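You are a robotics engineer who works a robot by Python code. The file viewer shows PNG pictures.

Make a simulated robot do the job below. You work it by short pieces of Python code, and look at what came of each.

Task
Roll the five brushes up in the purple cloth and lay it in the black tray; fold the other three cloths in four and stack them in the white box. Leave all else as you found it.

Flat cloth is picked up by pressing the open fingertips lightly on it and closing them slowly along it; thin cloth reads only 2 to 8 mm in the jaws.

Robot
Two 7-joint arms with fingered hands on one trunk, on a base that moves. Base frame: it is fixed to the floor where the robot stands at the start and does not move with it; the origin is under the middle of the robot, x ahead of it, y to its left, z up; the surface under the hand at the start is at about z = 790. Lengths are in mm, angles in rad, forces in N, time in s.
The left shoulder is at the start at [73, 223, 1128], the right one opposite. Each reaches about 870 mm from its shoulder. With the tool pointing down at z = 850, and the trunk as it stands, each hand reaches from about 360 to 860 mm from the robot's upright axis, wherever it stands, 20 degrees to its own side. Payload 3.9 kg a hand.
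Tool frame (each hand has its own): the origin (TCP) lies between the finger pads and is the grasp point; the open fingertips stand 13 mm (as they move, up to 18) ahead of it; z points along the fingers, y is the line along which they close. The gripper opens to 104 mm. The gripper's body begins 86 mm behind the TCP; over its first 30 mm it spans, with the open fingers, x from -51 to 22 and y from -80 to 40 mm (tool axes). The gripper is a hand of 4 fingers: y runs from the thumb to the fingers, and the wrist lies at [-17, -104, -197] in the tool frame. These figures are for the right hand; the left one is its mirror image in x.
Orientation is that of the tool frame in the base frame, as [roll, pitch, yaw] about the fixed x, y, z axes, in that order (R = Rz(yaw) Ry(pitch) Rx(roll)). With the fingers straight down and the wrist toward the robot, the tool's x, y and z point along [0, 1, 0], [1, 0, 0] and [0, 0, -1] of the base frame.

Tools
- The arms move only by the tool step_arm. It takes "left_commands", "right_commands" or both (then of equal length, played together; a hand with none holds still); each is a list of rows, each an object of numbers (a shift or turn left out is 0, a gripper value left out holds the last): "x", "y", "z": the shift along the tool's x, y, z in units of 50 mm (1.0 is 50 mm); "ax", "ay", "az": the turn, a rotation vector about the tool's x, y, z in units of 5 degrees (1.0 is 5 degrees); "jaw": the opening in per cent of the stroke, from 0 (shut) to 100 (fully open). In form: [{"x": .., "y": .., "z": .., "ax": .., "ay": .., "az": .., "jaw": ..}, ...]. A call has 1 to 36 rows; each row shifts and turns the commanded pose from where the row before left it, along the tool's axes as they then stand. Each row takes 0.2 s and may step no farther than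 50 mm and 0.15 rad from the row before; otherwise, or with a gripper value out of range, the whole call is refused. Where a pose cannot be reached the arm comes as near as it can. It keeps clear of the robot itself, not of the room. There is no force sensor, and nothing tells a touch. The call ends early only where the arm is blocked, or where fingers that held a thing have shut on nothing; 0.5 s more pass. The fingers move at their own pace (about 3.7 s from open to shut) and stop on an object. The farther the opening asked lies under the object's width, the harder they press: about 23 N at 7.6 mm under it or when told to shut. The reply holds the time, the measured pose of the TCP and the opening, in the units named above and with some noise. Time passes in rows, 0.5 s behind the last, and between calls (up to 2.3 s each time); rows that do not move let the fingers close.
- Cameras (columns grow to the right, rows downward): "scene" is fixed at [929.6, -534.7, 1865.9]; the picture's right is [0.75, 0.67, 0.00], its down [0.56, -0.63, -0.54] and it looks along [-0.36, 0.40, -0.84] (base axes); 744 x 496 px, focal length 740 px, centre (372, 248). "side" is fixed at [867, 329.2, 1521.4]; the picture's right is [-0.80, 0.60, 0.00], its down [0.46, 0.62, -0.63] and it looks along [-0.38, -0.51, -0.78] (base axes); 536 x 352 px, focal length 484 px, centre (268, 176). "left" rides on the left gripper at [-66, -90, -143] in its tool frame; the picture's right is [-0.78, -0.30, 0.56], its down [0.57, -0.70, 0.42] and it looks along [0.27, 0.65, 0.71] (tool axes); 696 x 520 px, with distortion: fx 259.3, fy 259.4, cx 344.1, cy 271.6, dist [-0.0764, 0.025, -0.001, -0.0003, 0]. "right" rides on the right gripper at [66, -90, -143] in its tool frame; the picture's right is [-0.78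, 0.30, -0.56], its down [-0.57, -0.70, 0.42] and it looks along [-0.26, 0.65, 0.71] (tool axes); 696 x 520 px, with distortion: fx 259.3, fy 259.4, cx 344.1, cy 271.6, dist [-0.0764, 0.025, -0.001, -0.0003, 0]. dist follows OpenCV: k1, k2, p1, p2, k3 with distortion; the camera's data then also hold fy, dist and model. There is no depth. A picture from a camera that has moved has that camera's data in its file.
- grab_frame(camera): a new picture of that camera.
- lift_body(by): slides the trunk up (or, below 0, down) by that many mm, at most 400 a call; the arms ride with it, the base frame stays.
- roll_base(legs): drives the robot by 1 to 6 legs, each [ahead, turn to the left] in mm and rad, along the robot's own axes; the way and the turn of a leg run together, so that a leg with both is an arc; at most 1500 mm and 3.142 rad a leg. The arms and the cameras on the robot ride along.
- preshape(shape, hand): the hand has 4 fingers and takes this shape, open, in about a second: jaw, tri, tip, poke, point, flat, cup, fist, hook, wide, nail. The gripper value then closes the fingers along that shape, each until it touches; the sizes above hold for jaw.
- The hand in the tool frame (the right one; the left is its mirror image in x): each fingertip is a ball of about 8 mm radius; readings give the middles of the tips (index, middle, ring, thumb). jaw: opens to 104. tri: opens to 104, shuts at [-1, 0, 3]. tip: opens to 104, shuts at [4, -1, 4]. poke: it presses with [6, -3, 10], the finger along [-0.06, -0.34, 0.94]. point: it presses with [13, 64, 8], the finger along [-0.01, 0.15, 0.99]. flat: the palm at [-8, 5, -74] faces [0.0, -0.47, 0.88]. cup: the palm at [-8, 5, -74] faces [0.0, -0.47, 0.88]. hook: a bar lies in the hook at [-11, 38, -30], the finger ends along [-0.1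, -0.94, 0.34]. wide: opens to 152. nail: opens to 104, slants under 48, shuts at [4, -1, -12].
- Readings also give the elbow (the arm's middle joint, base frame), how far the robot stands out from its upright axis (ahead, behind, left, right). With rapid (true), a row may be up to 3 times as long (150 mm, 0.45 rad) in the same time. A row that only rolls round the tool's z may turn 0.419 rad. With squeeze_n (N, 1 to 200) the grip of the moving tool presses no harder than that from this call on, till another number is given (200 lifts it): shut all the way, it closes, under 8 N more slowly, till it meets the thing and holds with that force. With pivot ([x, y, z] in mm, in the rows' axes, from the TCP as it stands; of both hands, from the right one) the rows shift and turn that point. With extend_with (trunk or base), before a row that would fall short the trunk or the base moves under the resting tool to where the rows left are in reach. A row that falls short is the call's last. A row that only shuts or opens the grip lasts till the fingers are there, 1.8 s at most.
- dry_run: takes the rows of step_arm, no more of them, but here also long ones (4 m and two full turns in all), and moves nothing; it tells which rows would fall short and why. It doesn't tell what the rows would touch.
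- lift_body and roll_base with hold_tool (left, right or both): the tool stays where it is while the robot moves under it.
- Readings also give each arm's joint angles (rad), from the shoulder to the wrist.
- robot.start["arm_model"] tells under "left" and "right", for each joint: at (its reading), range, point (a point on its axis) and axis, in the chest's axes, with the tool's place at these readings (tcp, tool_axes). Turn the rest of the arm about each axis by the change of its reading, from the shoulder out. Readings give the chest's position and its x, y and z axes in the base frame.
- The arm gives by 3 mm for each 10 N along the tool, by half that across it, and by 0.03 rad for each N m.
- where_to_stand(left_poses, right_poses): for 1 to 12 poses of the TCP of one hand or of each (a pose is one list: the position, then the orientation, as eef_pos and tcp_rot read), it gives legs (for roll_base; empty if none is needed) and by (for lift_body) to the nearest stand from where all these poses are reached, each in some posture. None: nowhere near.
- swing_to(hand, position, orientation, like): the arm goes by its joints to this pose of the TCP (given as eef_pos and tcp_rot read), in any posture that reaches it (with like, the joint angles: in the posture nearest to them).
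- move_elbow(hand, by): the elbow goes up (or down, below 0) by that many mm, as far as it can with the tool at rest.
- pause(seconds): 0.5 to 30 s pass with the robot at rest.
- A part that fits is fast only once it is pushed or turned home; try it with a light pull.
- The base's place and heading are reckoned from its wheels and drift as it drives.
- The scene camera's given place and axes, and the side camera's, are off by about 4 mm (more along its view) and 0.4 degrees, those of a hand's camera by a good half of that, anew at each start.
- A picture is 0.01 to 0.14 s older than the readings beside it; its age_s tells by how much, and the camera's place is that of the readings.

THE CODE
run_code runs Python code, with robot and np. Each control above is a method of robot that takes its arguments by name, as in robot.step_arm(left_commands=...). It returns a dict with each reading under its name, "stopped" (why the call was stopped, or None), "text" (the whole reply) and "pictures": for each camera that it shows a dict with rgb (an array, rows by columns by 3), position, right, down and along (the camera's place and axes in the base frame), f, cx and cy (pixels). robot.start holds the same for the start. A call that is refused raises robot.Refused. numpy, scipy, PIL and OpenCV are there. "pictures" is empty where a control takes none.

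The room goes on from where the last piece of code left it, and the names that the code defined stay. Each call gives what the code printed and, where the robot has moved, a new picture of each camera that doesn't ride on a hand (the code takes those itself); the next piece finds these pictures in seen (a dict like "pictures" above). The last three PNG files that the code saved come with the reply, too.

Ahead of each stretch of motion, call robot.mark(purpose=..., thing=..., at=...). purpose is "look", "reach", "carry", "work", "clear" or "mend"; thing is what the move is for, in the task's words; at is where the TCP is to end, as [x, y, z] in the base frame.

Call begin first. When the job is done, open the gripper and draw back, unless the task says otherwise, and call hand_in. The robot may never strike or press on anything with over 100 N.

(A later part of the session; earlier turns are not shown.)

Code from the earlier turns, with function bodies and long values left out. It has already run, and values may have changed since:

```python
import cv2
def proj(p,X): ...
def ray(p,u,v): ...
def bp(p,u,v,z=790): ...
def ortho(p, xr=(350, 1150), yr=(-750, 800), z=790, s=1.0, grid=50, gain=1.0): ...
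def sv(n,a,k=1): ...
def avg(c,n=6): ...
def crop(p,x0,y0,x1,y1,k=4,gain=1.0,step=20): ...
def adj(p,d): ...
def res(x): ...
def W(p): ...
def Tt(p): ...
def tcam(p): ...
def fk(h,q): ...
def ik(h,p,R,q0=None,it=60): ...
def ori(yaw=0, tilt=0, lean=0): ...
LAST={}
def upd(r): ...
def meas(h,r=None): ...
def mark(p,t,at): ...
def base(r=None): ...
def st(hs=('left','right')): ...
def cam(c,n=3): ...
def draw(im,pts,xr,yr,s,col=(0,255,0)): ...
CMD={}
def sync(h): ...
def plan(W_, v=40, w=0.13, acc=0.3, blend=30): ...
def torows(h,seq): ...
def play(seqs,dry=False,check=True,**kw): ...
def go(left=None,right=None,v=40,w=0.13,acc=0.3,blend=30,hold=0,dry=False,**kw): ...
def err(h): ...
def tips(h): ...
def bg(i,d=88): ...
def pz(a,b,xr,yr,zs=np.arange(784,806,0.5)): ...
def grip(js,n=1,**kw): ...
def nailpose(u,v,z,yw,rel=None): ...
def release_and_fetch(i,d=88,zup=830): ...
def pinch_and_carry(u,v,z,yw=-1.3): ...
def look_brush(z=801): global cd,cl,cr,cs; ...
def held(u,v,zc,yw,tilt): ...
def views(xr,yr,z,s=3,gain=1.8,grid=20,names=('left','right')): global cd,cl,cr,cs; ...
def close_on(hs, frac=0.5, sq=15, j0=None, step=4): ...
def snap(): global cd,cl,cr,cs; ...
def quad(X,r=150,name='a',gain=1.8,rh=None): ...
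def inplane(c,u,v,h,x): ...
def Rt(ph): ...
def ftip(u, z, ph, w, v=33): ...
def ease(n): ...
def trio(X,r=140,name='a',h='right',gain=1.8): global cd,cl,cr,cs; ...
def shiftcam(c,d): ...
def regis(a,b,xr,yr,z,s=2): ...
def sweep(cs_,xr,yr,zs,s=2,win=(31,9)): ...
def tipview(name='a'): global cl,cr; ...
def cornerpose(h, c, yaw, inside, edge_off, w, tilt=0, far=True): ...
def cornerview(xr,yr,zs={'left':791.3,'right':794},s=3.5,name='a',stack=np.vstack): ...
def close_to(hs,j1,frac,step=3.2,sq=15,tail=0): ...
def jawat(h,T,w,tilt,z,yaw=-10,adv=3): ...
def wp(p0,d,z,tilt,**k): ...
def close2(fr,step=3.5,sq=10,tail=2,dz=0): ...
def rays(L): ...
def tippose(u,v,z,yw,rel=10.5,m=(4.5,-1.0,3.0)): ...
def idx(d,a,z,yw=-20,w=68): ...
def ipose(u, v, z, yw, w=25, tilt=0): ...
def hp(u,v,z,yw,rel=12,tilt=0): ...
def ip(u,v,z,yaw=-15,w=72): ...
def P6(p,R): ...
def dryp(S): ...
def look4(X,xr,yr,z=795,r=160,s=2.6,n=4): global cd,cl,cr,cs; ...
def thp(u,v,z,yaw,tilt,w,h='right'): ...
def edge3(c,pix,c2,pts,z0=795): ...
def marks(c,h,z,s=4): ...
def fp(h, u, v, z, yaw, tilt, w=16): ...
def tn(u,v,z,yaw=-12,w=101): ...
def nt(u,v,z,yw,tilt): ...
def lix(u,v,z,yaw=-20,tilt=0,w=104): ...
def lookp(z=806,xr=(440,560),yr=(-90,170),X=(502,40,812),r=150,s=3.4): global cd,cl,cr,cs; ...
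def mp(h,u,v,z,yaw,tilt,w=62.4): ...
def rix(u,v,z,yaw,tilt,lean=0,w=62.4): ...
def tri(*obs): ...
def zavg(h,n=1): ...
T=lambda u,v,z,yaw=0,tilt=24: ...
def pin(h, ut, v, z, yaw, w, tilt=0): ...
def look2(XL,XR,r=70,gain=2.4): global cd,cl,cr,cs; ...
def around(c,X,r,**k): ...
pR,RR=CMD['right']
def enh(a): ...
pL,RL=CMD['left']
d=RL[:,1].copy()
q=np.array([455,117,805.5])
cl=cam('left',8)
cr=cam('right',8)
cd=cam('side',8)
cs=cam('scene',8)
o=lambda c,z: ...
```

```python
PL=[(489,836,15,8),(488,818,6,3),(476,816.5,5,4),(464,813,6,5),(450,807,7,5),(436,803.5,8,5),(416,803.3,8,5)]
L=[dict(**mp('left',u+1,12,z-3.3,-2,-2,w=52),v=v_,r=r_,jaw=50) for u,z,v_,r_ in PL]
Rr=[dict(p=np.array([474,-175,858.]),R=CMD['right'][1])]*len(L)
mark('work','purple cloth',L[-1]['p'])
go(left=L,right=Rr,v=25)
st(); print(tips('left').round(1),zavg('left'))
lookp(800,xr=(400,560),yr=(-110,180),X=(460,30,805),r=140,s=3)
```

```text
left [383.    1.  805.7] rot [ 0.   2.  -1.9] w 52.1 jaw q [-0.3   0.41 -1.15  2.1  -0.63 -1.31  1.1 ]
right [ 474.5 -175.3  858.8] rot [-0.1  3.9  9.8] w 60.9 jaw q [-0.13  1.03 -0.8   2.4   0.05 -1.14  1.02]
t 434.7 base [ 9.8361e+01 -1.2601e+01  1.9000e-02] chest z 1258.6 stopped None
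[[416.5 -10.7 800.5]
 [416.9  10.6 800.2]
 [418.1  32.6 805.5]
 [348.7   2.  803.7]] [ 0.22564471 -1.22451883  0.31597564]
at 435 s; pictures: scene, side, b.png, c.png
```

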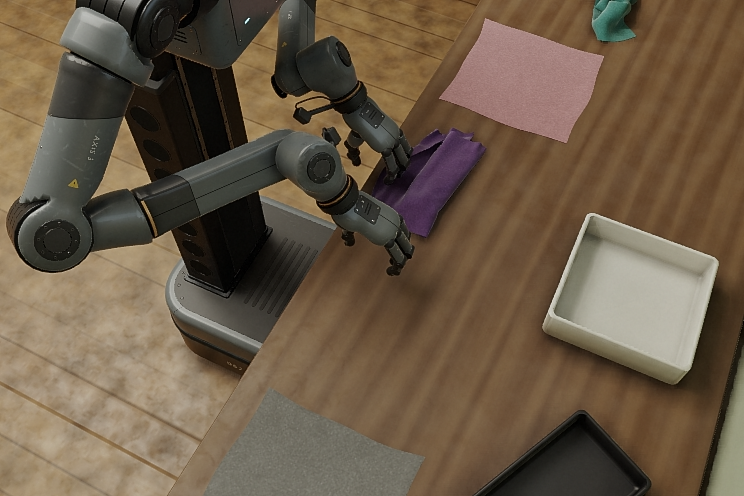

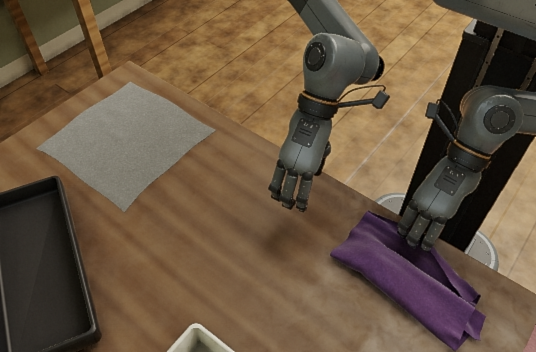

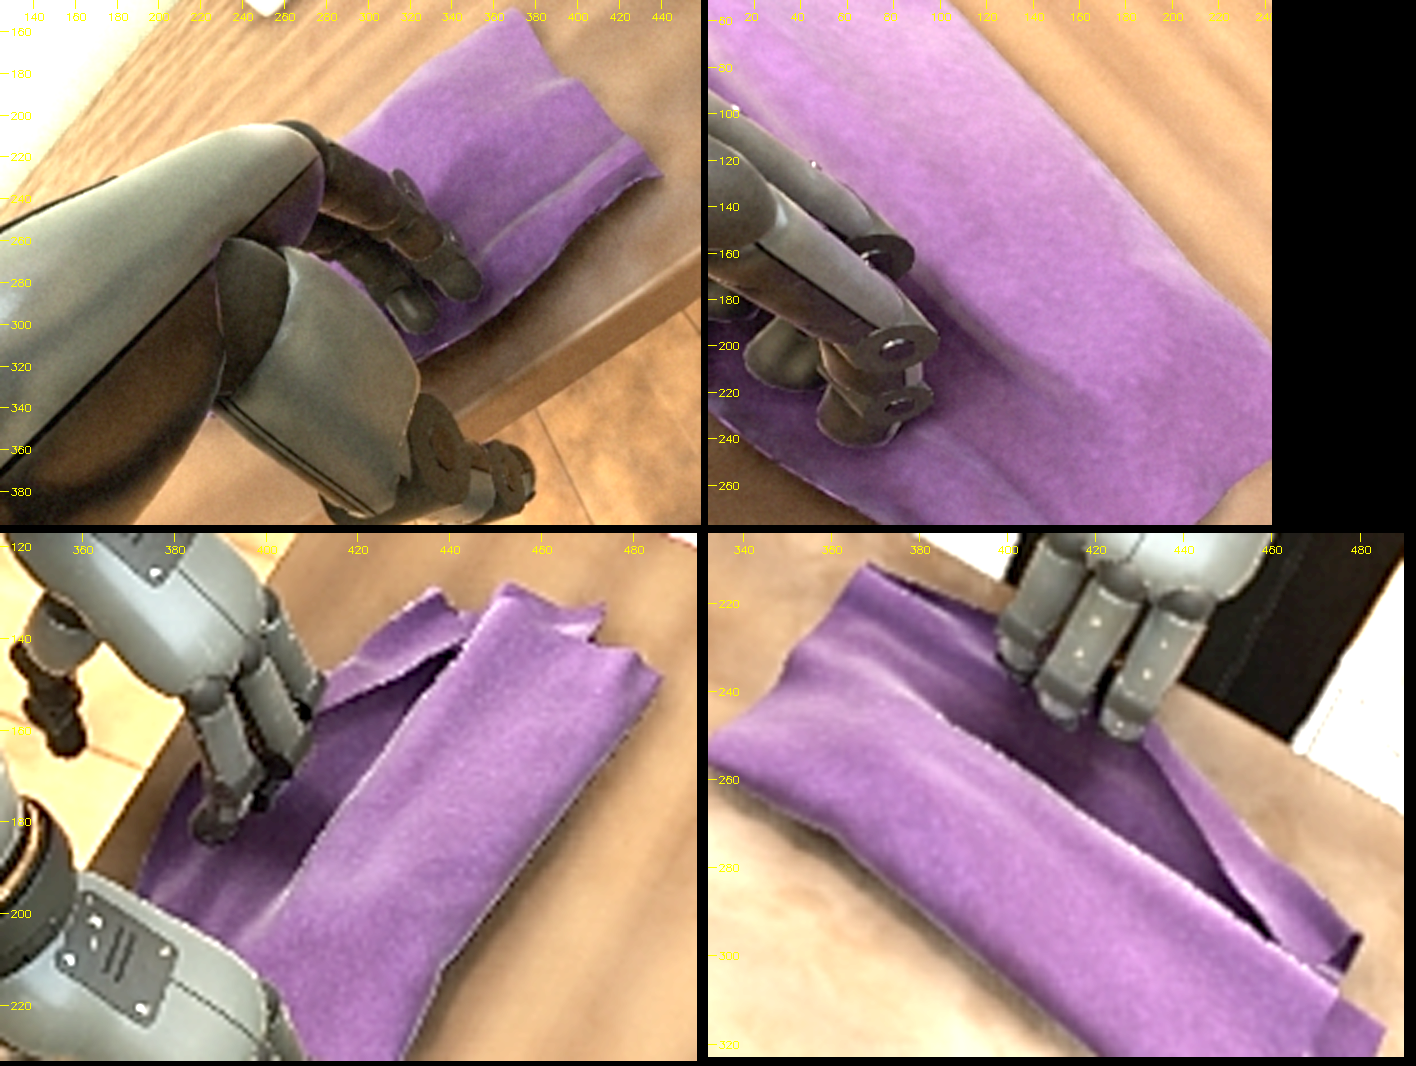

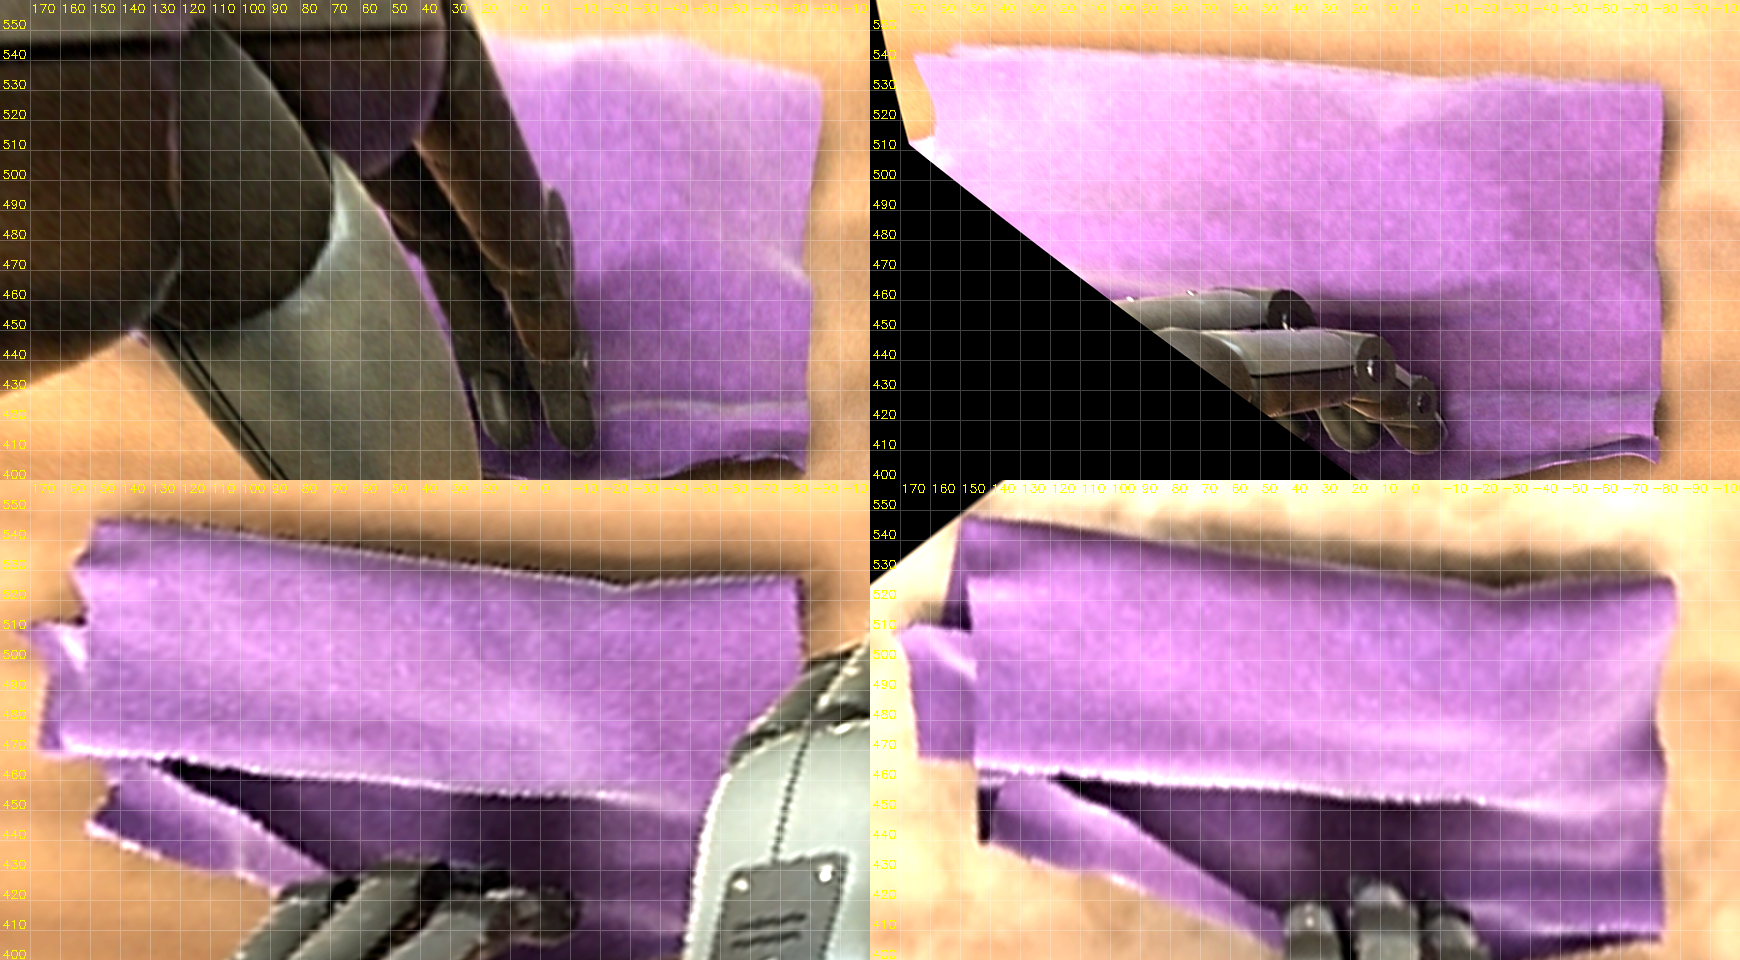

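```python
PL=[(418,14,822,15,8),(462,80,840,30,15),(468,88,821,10,5),(456,88,810,6,5),(445,89,804.8,7,5),(408,92,803.8,9,5),(396,92,812,9,5)]
L=[dict(**mp('left',u+1,v,z-3.3,-8,-2,w=52),v=v_,r=r_,jaw=50) for u,v,z,v_,r_ in PL]
L+=[dict(p=np.array([395,130,865.]),R=ori(-8,0),v=25)]
mark('work','purple cloth',L[-2]['p'])
go(left=L,v=30)
st()
lookp(800,xr=(380,560),yr=(-110,190),X=(460,40,805),r=160,s=2.9)
```

```text
left [395.1 128.3 865.3] rot [-0.   0.1 -8. ] w 52.1 jaw q [-0.44  0.86 -0.85  2.49 -0.36 -1.13  0.96]
right [ 474.4 -175.2  858.8] rot [-0.1  3.9  9.8] w 60.9 jaw q [-0.13  1.02 -0.8   2.4   0.05 -1.14  1.02]
t 439.8 base [ 9.8361e+01 -1.2601e+01  1.9000e-02] chest z 1258.5 stopped None
at 440 s; pictures: scene, side, b.png, c.png
```

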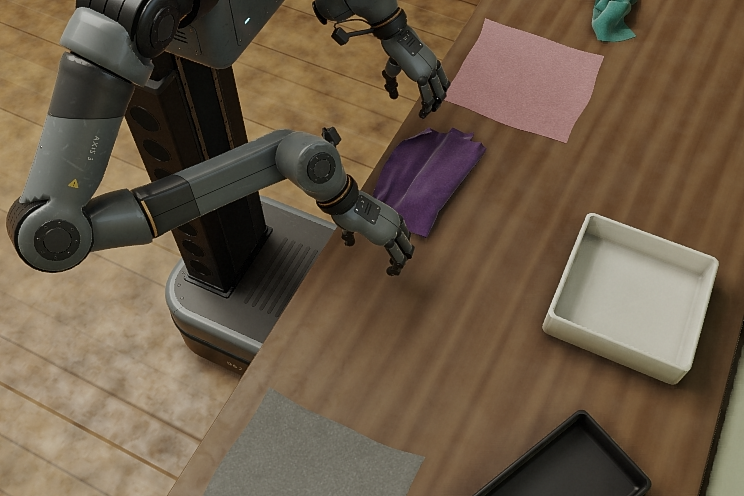

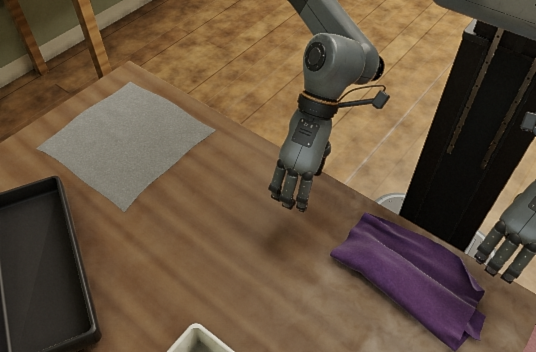

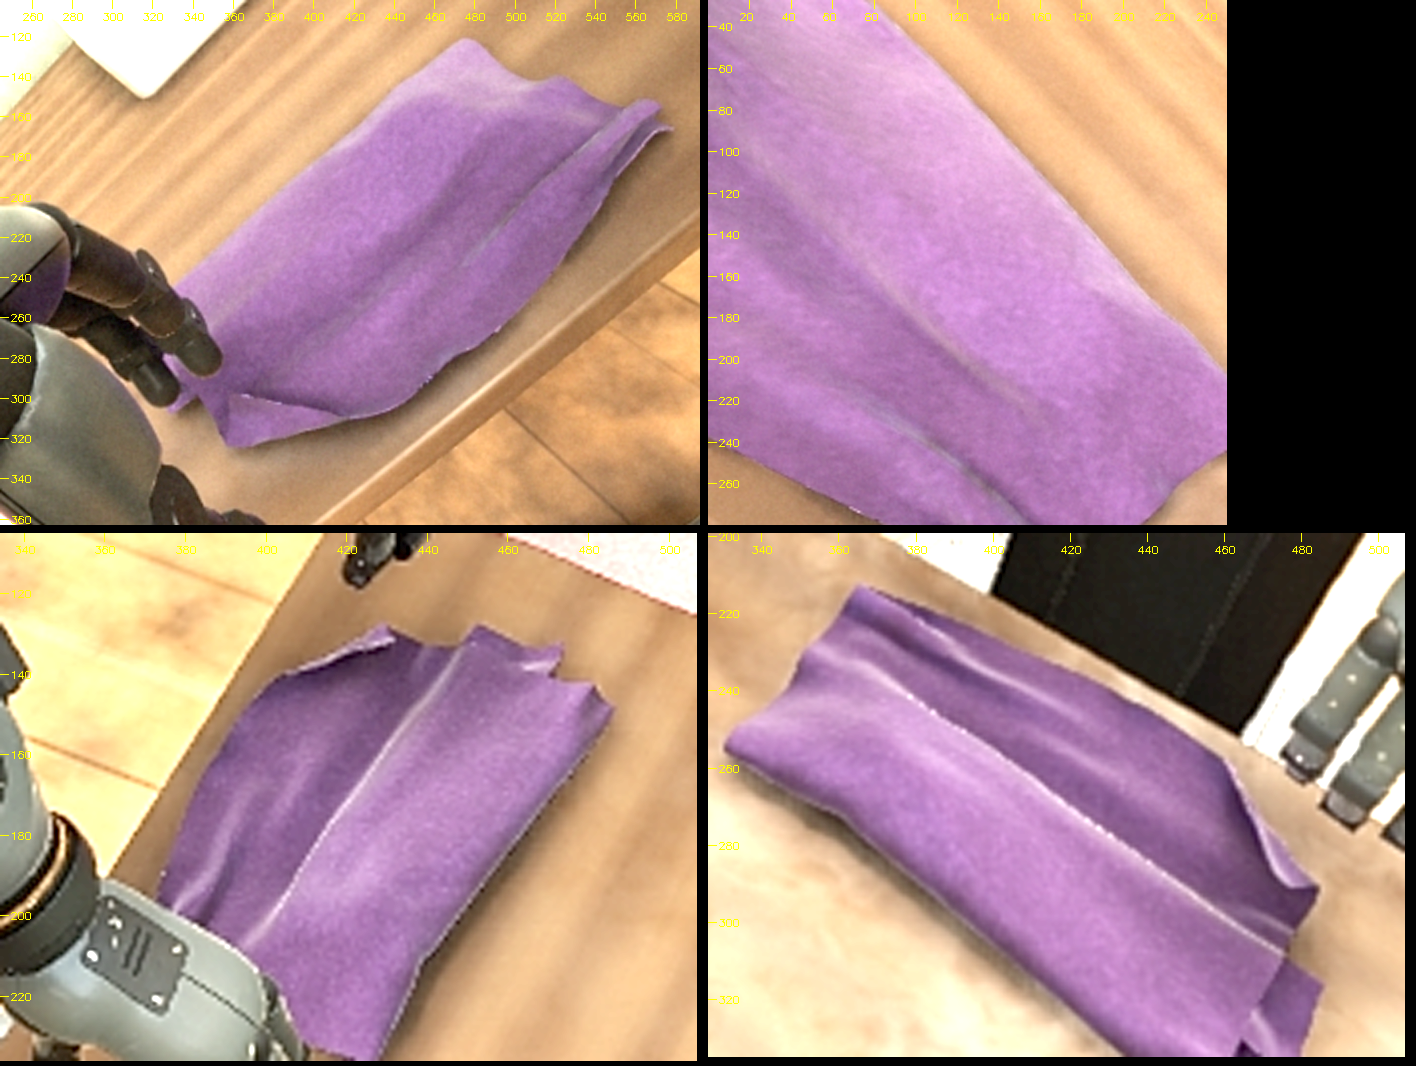

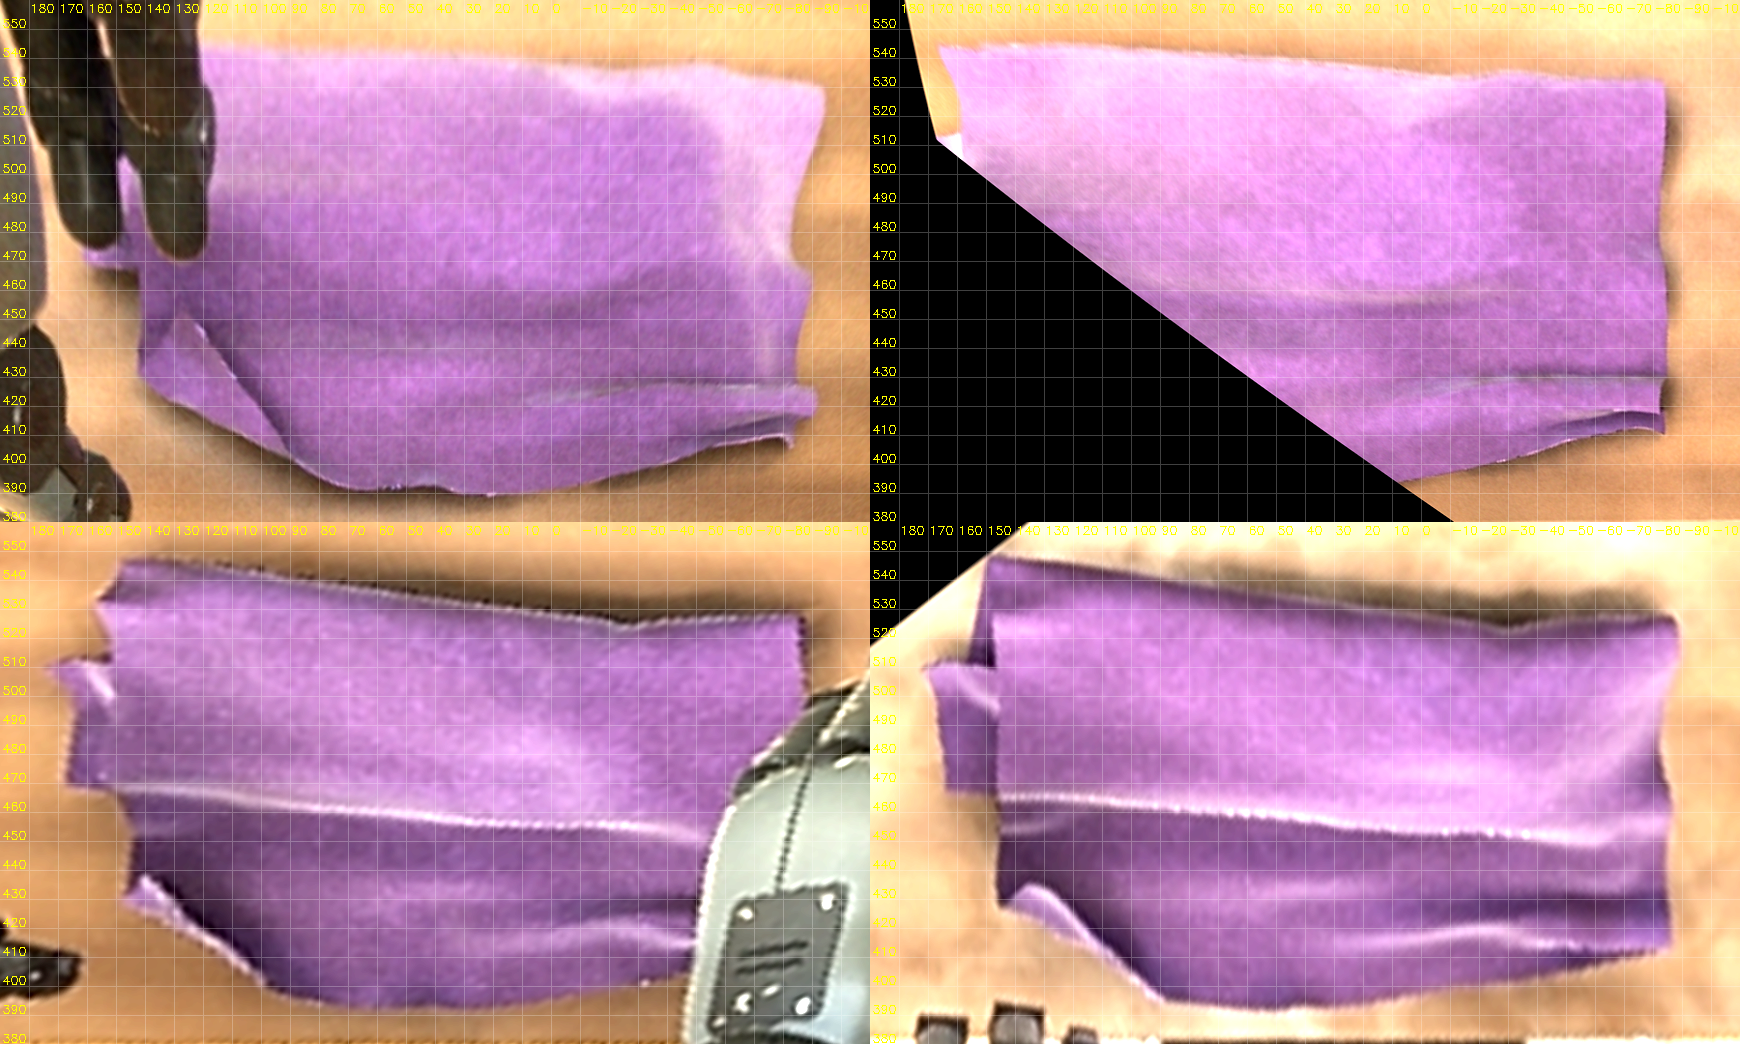

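```python
print(LAST['text'][:2500])
for h in('left','right'):
    poses=[P6(np.array(p,float),ori(-26.5,t)) for p,t in [((849,-452,812),0),((900,-478,880),0),((880,-468,920),0)]]
    r=robot.where_to_stand(**{h+'_poses':poses}); print(h,r['text'])
sv('a',cam('scene',2)['rgb']); sv('b',cv2.resize(cam('side',4)['rgb'],None,fx=2,fy=2,interpolation=cv2.INTER_CUBIC)); sv('c',np.hstack([cam('left',2)['rgb'],cam('right',2)['rgb']]))
```

```text
t: 439.8
left_eef_pos: [347.2, 228.0, 865.3]
left_tcp_rot: [-3.14, 0.0, 1.698]
left_grip_width: 52.1
left_shape: jaw
left_fingertips: [[-10.6, 34.0, 4.0], [10.7, 33.7, 4.3], [32.8, 34.0, -1.0], [-0.1, -34.3, 3.2]]
left_joint angles: [-0.445, 0.857, -0.853, 2.494, -0.356, -1.134, 0.955]
left_elbow: [-55.1, 408.0, 1070.1]
right_eef_pos: [503.8, -43.8, 858.8]
right_tcp_rot: [-3.073, 0.002, 2.009]
right_grip_width: 60.9
right_shape: jaw
right_fingertips: [[10.1, 37.8, 3.9], [-11.1, 38.5, 3.7], [-34.0, 39.3, 1.9], [0.2, -40.7, 2.5]]
right_joint angles: [-0.127, 1.025, -0.796, 2.398, 0.047, -1.141, 1.023]
right_elbow: [280.9, -410.9, 1089.9]
left joints allow a turn about the tool's z of: [0.175, -1.571]
trunk travel left (down, up): [-711.0, 229.0]
robot x, y, heading: [98.2, 13.8, 0.286]
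stands out: [450.0, 240.0, 500.0, 530.0]
chest position: [94.6, 13.0, 1258.5]
chest axes: [[0.959, 0.2833, 0.0], [-0.2833, 0.959, 0.0], [0.0, 0.0001, 1.0]]
left legs: [[0.0, -0.895], [480.2, 0.0], [0.0, 0.895]]
by: 0.0
right legs: [[0.0, -0.464], [167.7, 0.0], [0.0, 0.464]]
by: -100.0
at 440 s; pictures: scene, side, a.png, b.png, c.png
```

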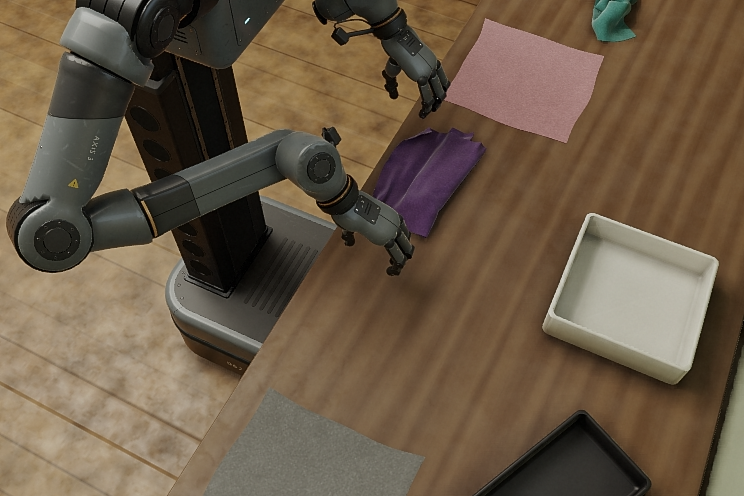

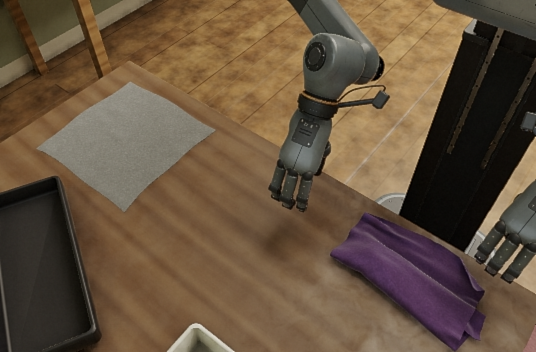

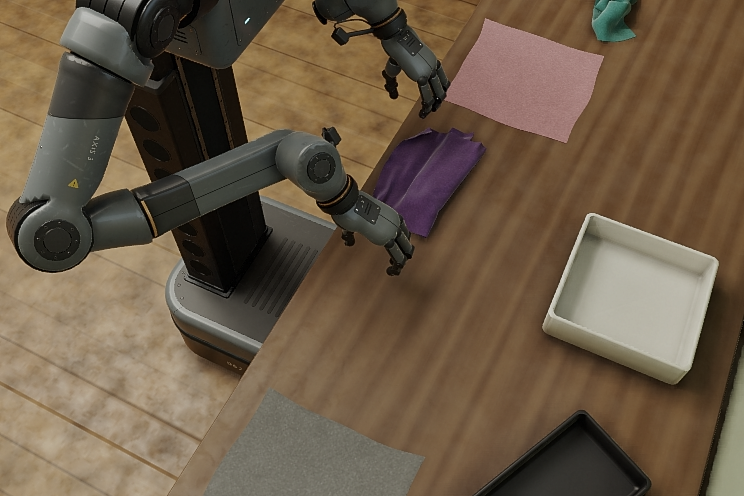

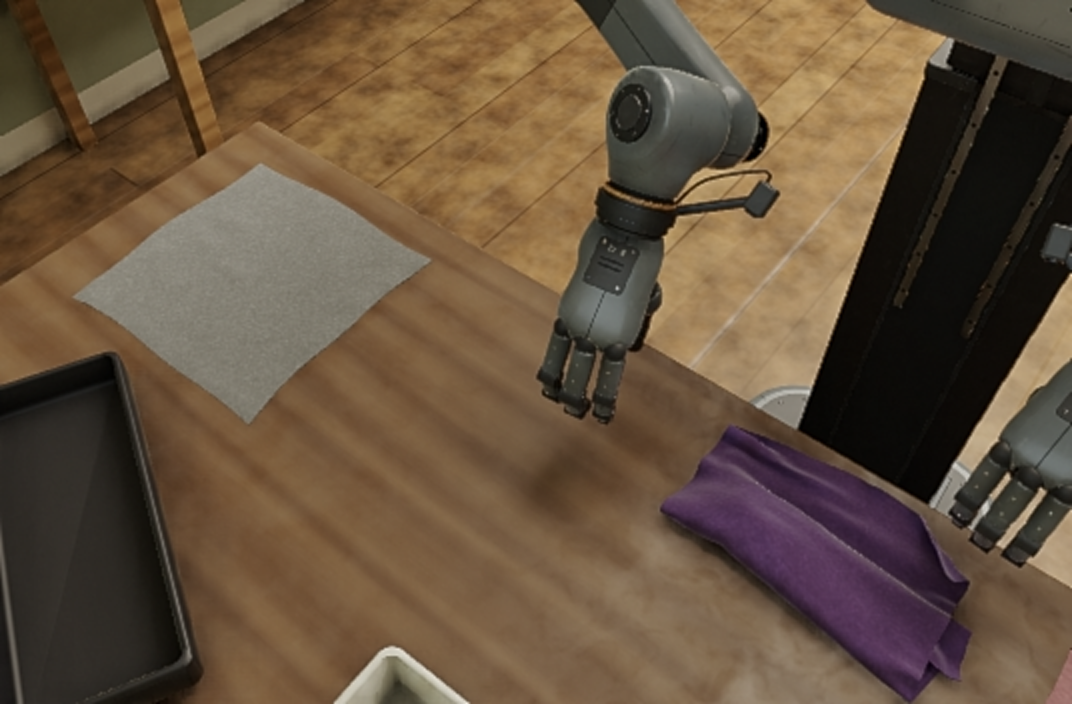

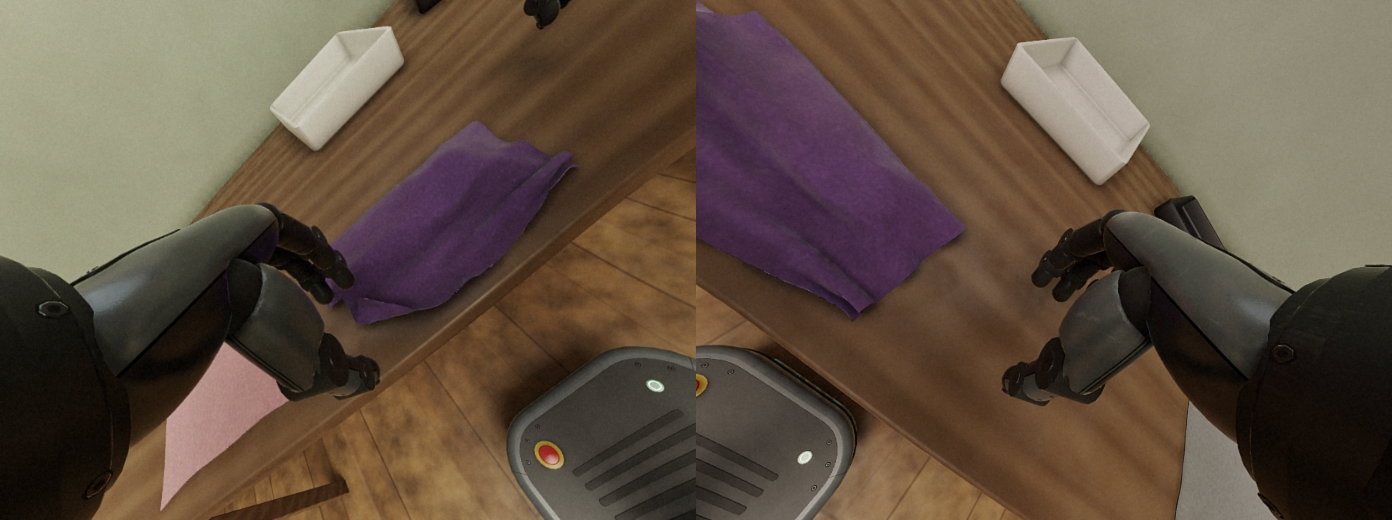

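```python
cs=cam('scene',3); cd=cam('side',3); cl=cam('left',2); cr=cam('right',2)
b=base(); 
def B2T(x,y,z): 
    c_,s_=np.cos(b[2]),np.sin(b[2]); return np.array([b[0]+c_*x-s_*y,b[1]+s_*x+c_*y,z])
def draw(c,k=2,gain=2.0):
    im=cv2.resize(np.clip(c['rgb']*gain,0,255).astype(np.uint8),None,fx=k,fy=k,interpolation=cv2.INTER_CUBIC)
    for z,col in((800,(255,255,0)),):
        for x in range(-250,101,50):
            for y in(-150,-100,-50,0,50,100,150):
                p=proj(c,B2T(x,y,z)); p=np.ravel(p)[:2]*k
                cv2.circle(im,(int(p[0]),int(p[1])),2 if (x or y) else 5,col if x else (0,255,255),-1)
    return im
sv('a',np.hstack([draw(cs)[0:704,200:800],draw(cd)[:,500:]]))
print('leg foot',bp(cl,347,487,0),bp(cl,338,480,0))
for c,pts in((cl,[(508,435),(560,385),(620,348),(690,355)]),(cr,[(60,348),(130,385),(158,435)])):
    for z in(200,280): print(z,[ (bp(c,u,v,z)-[b[0],b[1],0]).round().tolist() for u,v in pts])
print('btn',rays([(cl,bp(cl,548,454,0)),(cr,bp(cr,2,385,0))]),rays([(cl,bp(cl,655,386,0)),(cr,bp(cr,109,458,0))]))
```

```text
leg foot [4.23382368e+02 7.60527729e+02 1.13686838e-13] [458.95759608 787.98589058   0.        ]
200 [[200.0, 164.0, 200.0], [222.0, -5.0, 200.0], [215.0, -154.0, 200.0], [150.0, -220.0, 200.0]]
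280 [[199.0, 156.0, 280.0], [219.0, 4.0, 280.0], [213.0, -130.0, 280.0], [155.0, -190.0, 280.0]]
200 [[233.0, 129.0, 200.0], [255.0, -32.0, 200.0], [212.0, -159.0, 200.0]]
280 [[238.0, 105.0, 280.0], [258.0, -40.0, 280.0], [220.0, -154.0, 280.0]]
btn (array([240.9, 109.1, 224.2]), [6.5, 6.5]) (array([ 243.4, -128. ,  257.2]), [3.7, 3.7])
at 440 s; pictures: a.png
```

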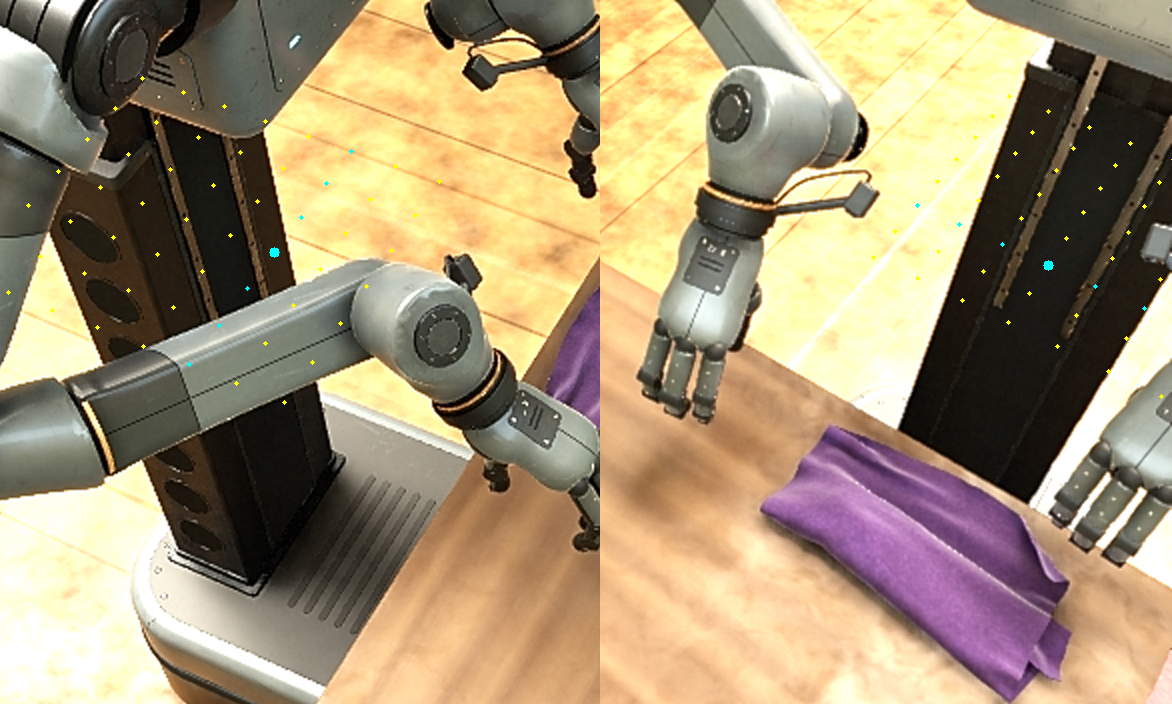

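```python
g=np.array([497,20,803.5]); Rg=ori(-6,0)
mark('reach','purple cloth',g)
go(left=[dict(p=np.array([490,35,862.]),R=Rg,jaw=100,r=25),dict(p=g,R=Rg,jaw=100,v=16)],v=30)
print(zavg('left'))
for i in range(3):
    grip({'left':0},1,squeeze_n=7); print(LAST['t'],LAST['left_grip_width'])
    if i and abs(LAST['left_grip_width']-w_)<1: break
    w_=LAST['left_grip_width']
    if w_<72: break
st(); print(tips('left').round(1),zavg('left'))
lookp(805,xr=(380,560),yr=(-110,190),X=(495,30,810),r=160,s=2.9)
```

```text
[ 0.60470126 -1.55057495  0.7       ]
446.8 49.3
left [497.2  18.4 805.5] rot [ 0.1  0.2 -6.1] w 49.3 jaw q [-0.02  0.41 -1.    1.98 -0.32 -1.24  0.99]
right [ 474.3 -175.4  858.8] rot [-0.1  3.9  9.8] w 60.9 jaw q [-0.13  1.02 -0.8   2.4   0.05 -1.14  1.02]
t 446.8 base [ 9.8361e+01 -1.2601e+01  1.9000e-02] chest z 1258.9 stopped None
[[518.    7.3 800.7]
 [517.6  27.7 801.2]
 [516.2  47.6 804.8]
 [448.5  23.4 802.4]] [ 0.16610368 -1.63793721  2.        ]
at 447 s; pictures: scene, side, b.png, c.png
```

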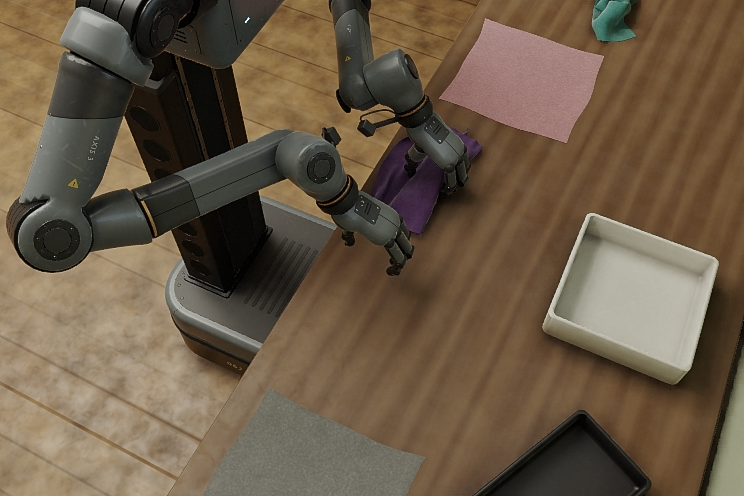

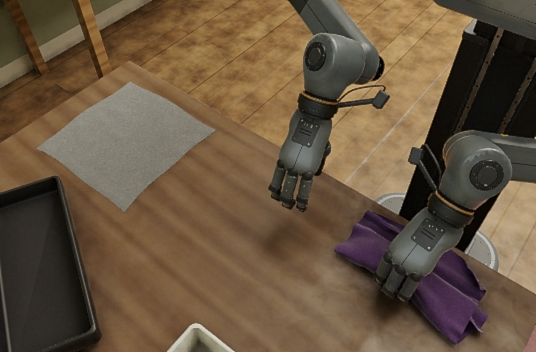

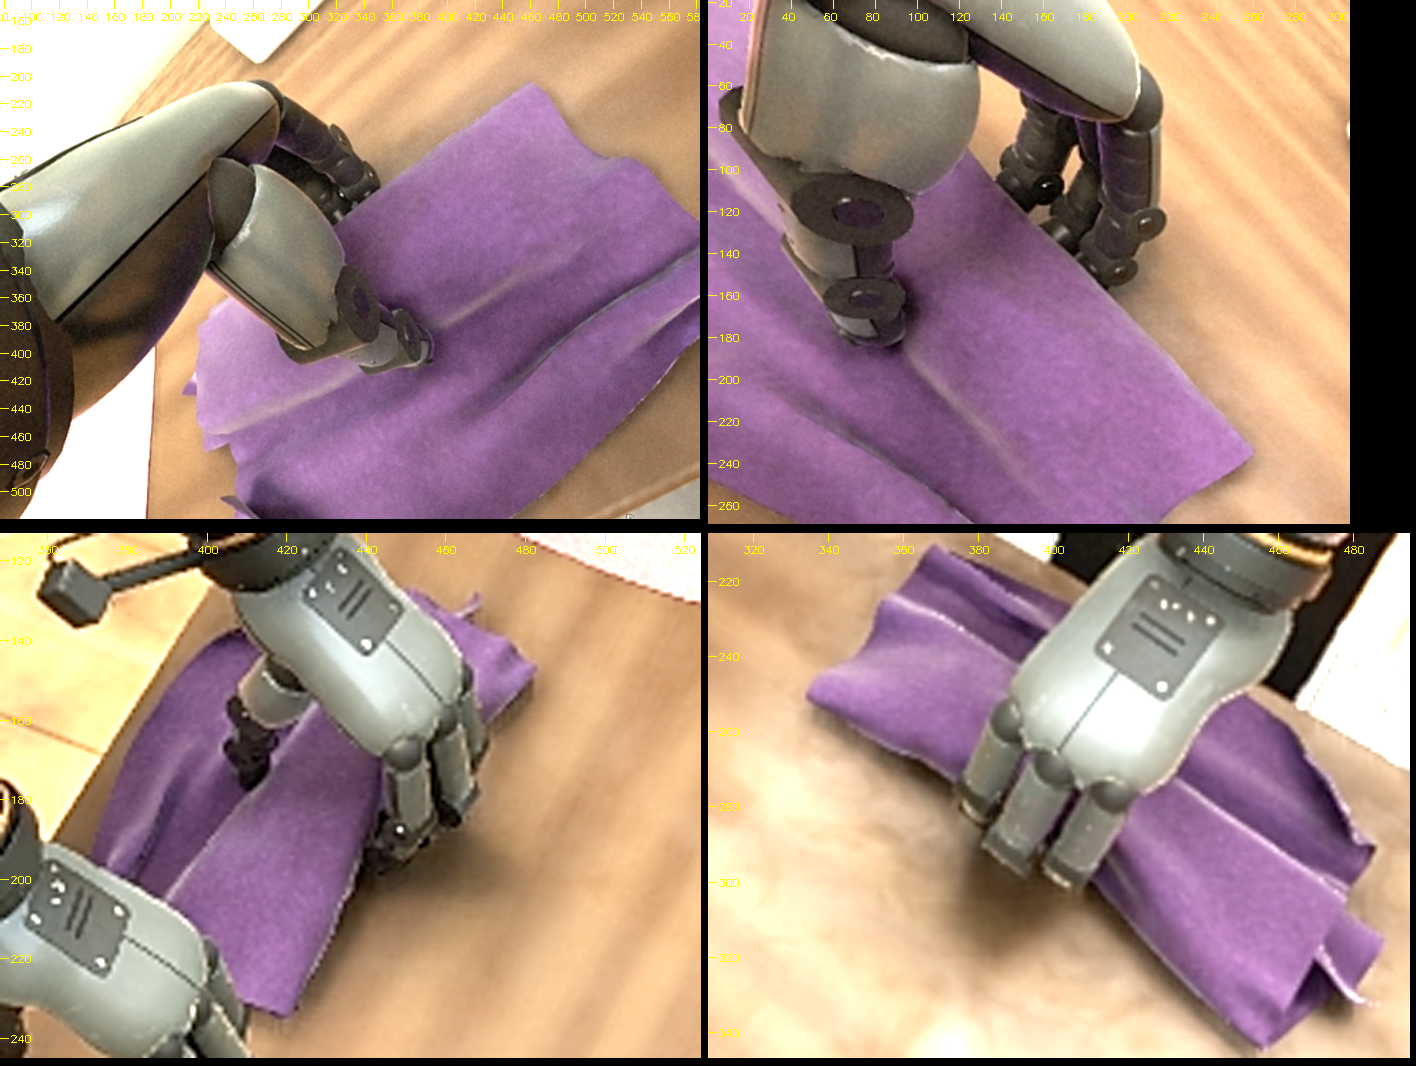

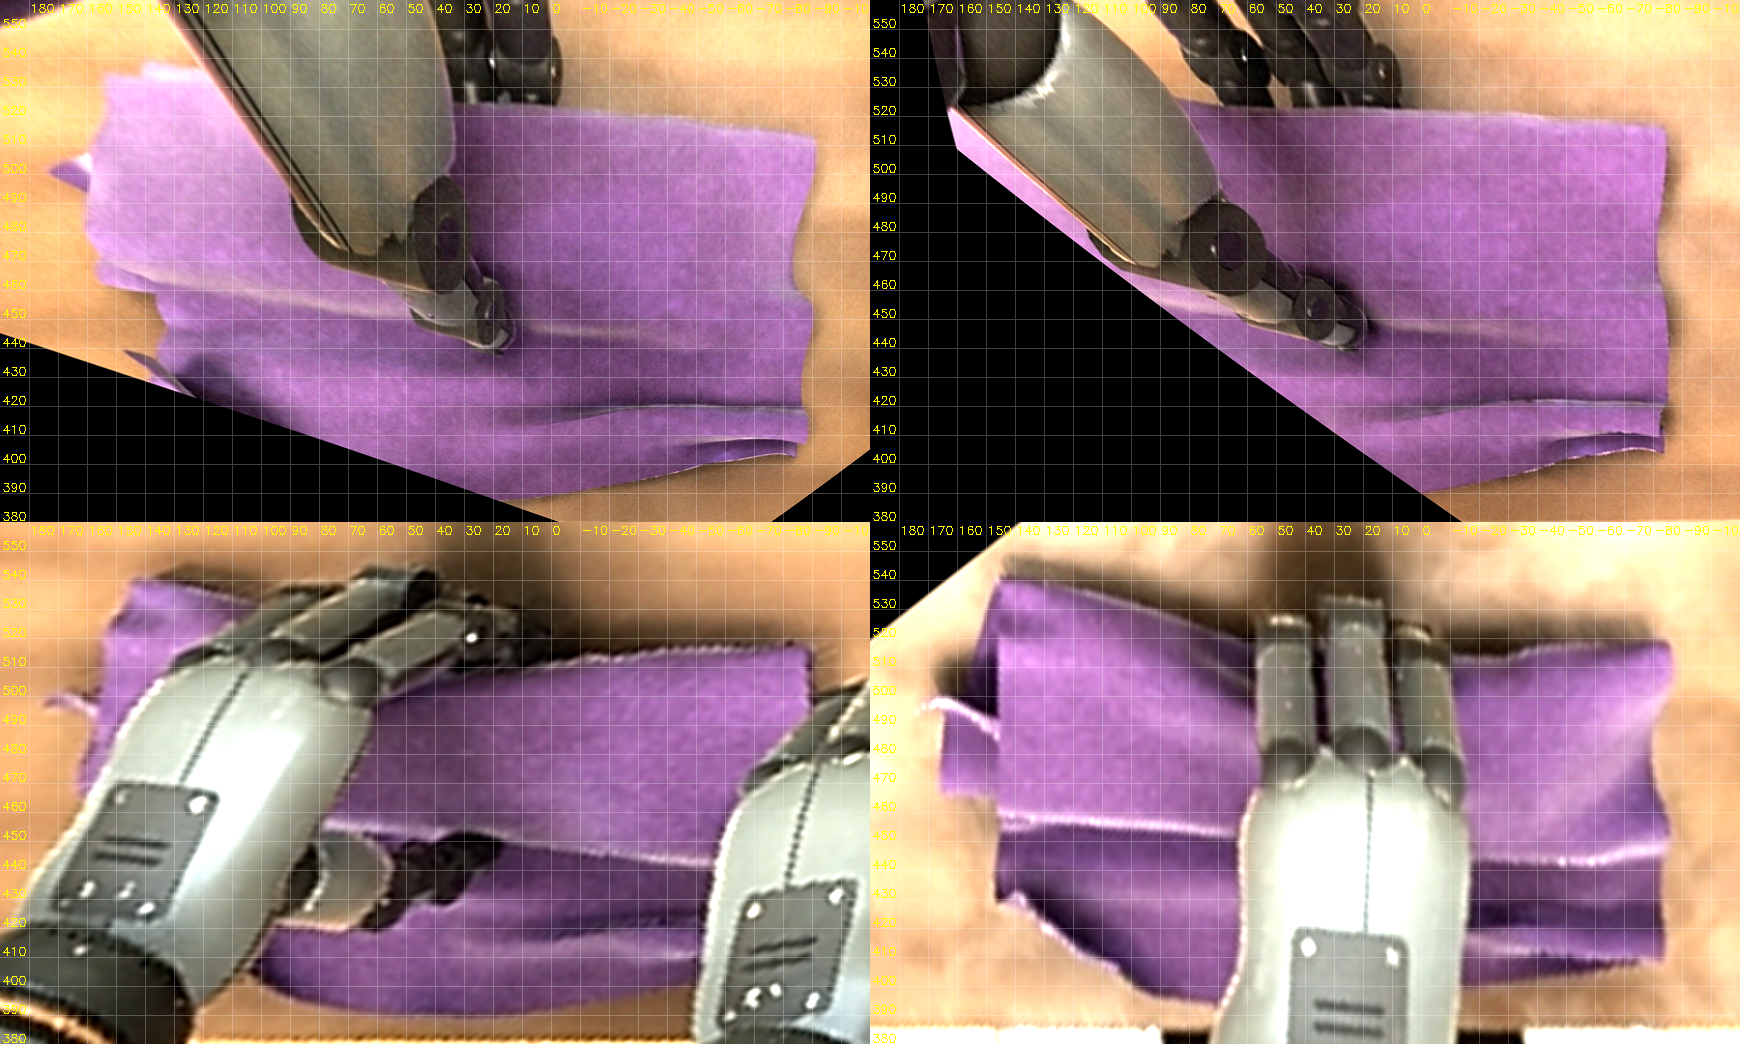

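```python
mark('carry','purple cloth',g+[0,0,30])
go(left=[dict(p=g+[0,0,5],R=Rg,v=2,r=1),dict(p=g+[0,0,30],R=Rg,v=5)],v=8,squeeze_n=8)
st(); print(tips('left').round(1),zavg('left'))
cl=cam('left',4); cr=cam('right',4); cs=cam('scene',4); cd=cam('side',4)
quad(np.array([485,30,825.]),r=170,name='b',gain=2.2)
```

```text
STOPPED stopped in row 9 (left hand): the held thing left the tool; the commanded pose is now the measured one
Traceback (most recent call last):
  File "code146", line 2, in <module>
    go(left=[dict(p=g+[0,0,5],R=Rg,v=2,r=1),dict(p=g+[0,0,30],R=Rg,v=5)],v=8,squeeze_n=8)
    ~~^^^^^^^^^^^^^^^^^^^^^^^^^^^^^^^^^^^^^^^^^^^^^^^^^^^^^^^^^^^^^^^^^^^^^^^^^^^^^^^^^^^
  File "code11", line 67, in go
    return play(s,dry=dry,**kw)
  File "code11", line 61, in play
    raise RuntimeError('stopped')
RuntimeError: stopped
at 450 s; pictures: scene, side
```

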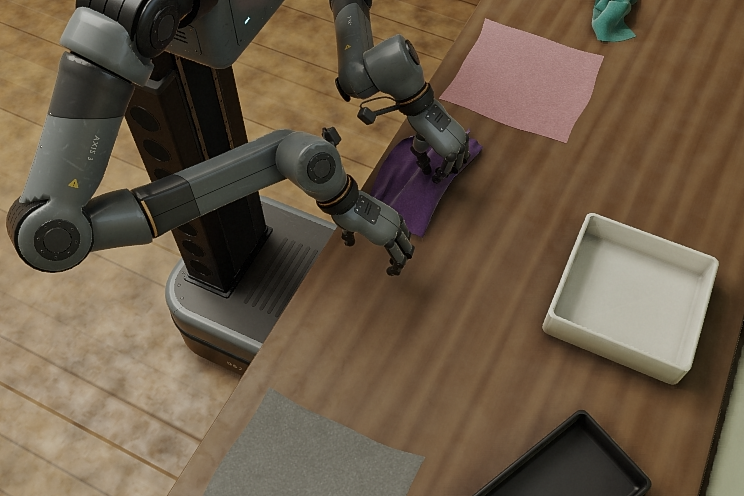

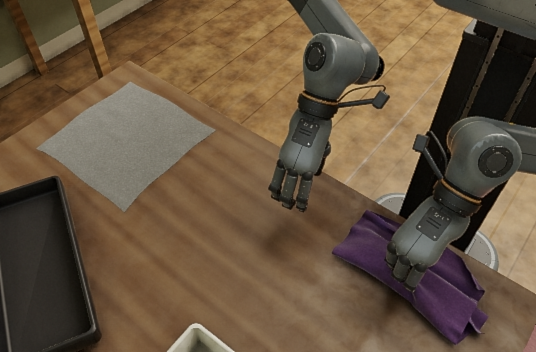

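```python
st(); print(tips('left').round(1)); print(LAST['text'][:400])
lookp(805,xr=(380,560),yr=(-110,190),X=(490,30,815),r=130,s=2.9)
```

```text
left [497.6  18.9 834.3] rot [ 0.   0.1 -6.1] w 7.0 jaw q [-0.02  0.41 -0.98  2.06 -0.3  -1.32  0.95]
right [ 474.5 -175.3  858.8] rot [-0.1  3.9  9.8] w 60.9 jaw q [-0.13  1.02 -0.8   2.4   0.05 -1.14  1.02]
t 449.3 base [ 9.8457e+01 -1.2628e+01  1.9000e-02] chest z 1258.8 stopped stopped in row 9 (left hand): the held thing left the tool; the commanded pose is now the measured one
[[498.9  11.6 831.4]
 [497.9  29.8 831.6]
 [511.7  48.1 834.3]
 [478.4  21.  832.5]]
t: 449.3
left_eef_pos: [475.0, 149.5, 834.3]
left_tcp_rot: [-3.139, 0.0, 1.732]
left_grip_width: 7.0
left_shape: jaw
left_fingertips: [[-7.1, 2.1, 2.9], [10.9, -0.9, 2.7], [30.6, 10.9, 0.0], [0.1, -19.3, 1.9]]
left_joint angles: [-0.017, 0.407, -0.981, 2.065, -0.304, -1.316, 0.949]
left_elbow: [82.9, 337.8, 983.1]
right_eef_pos: [503.9, -43.9, 858.8]
right_tcp_rot: [-3.073, 0.002, 2.009]
right_gri
at 450 s; pictures: b.png, c.png
```

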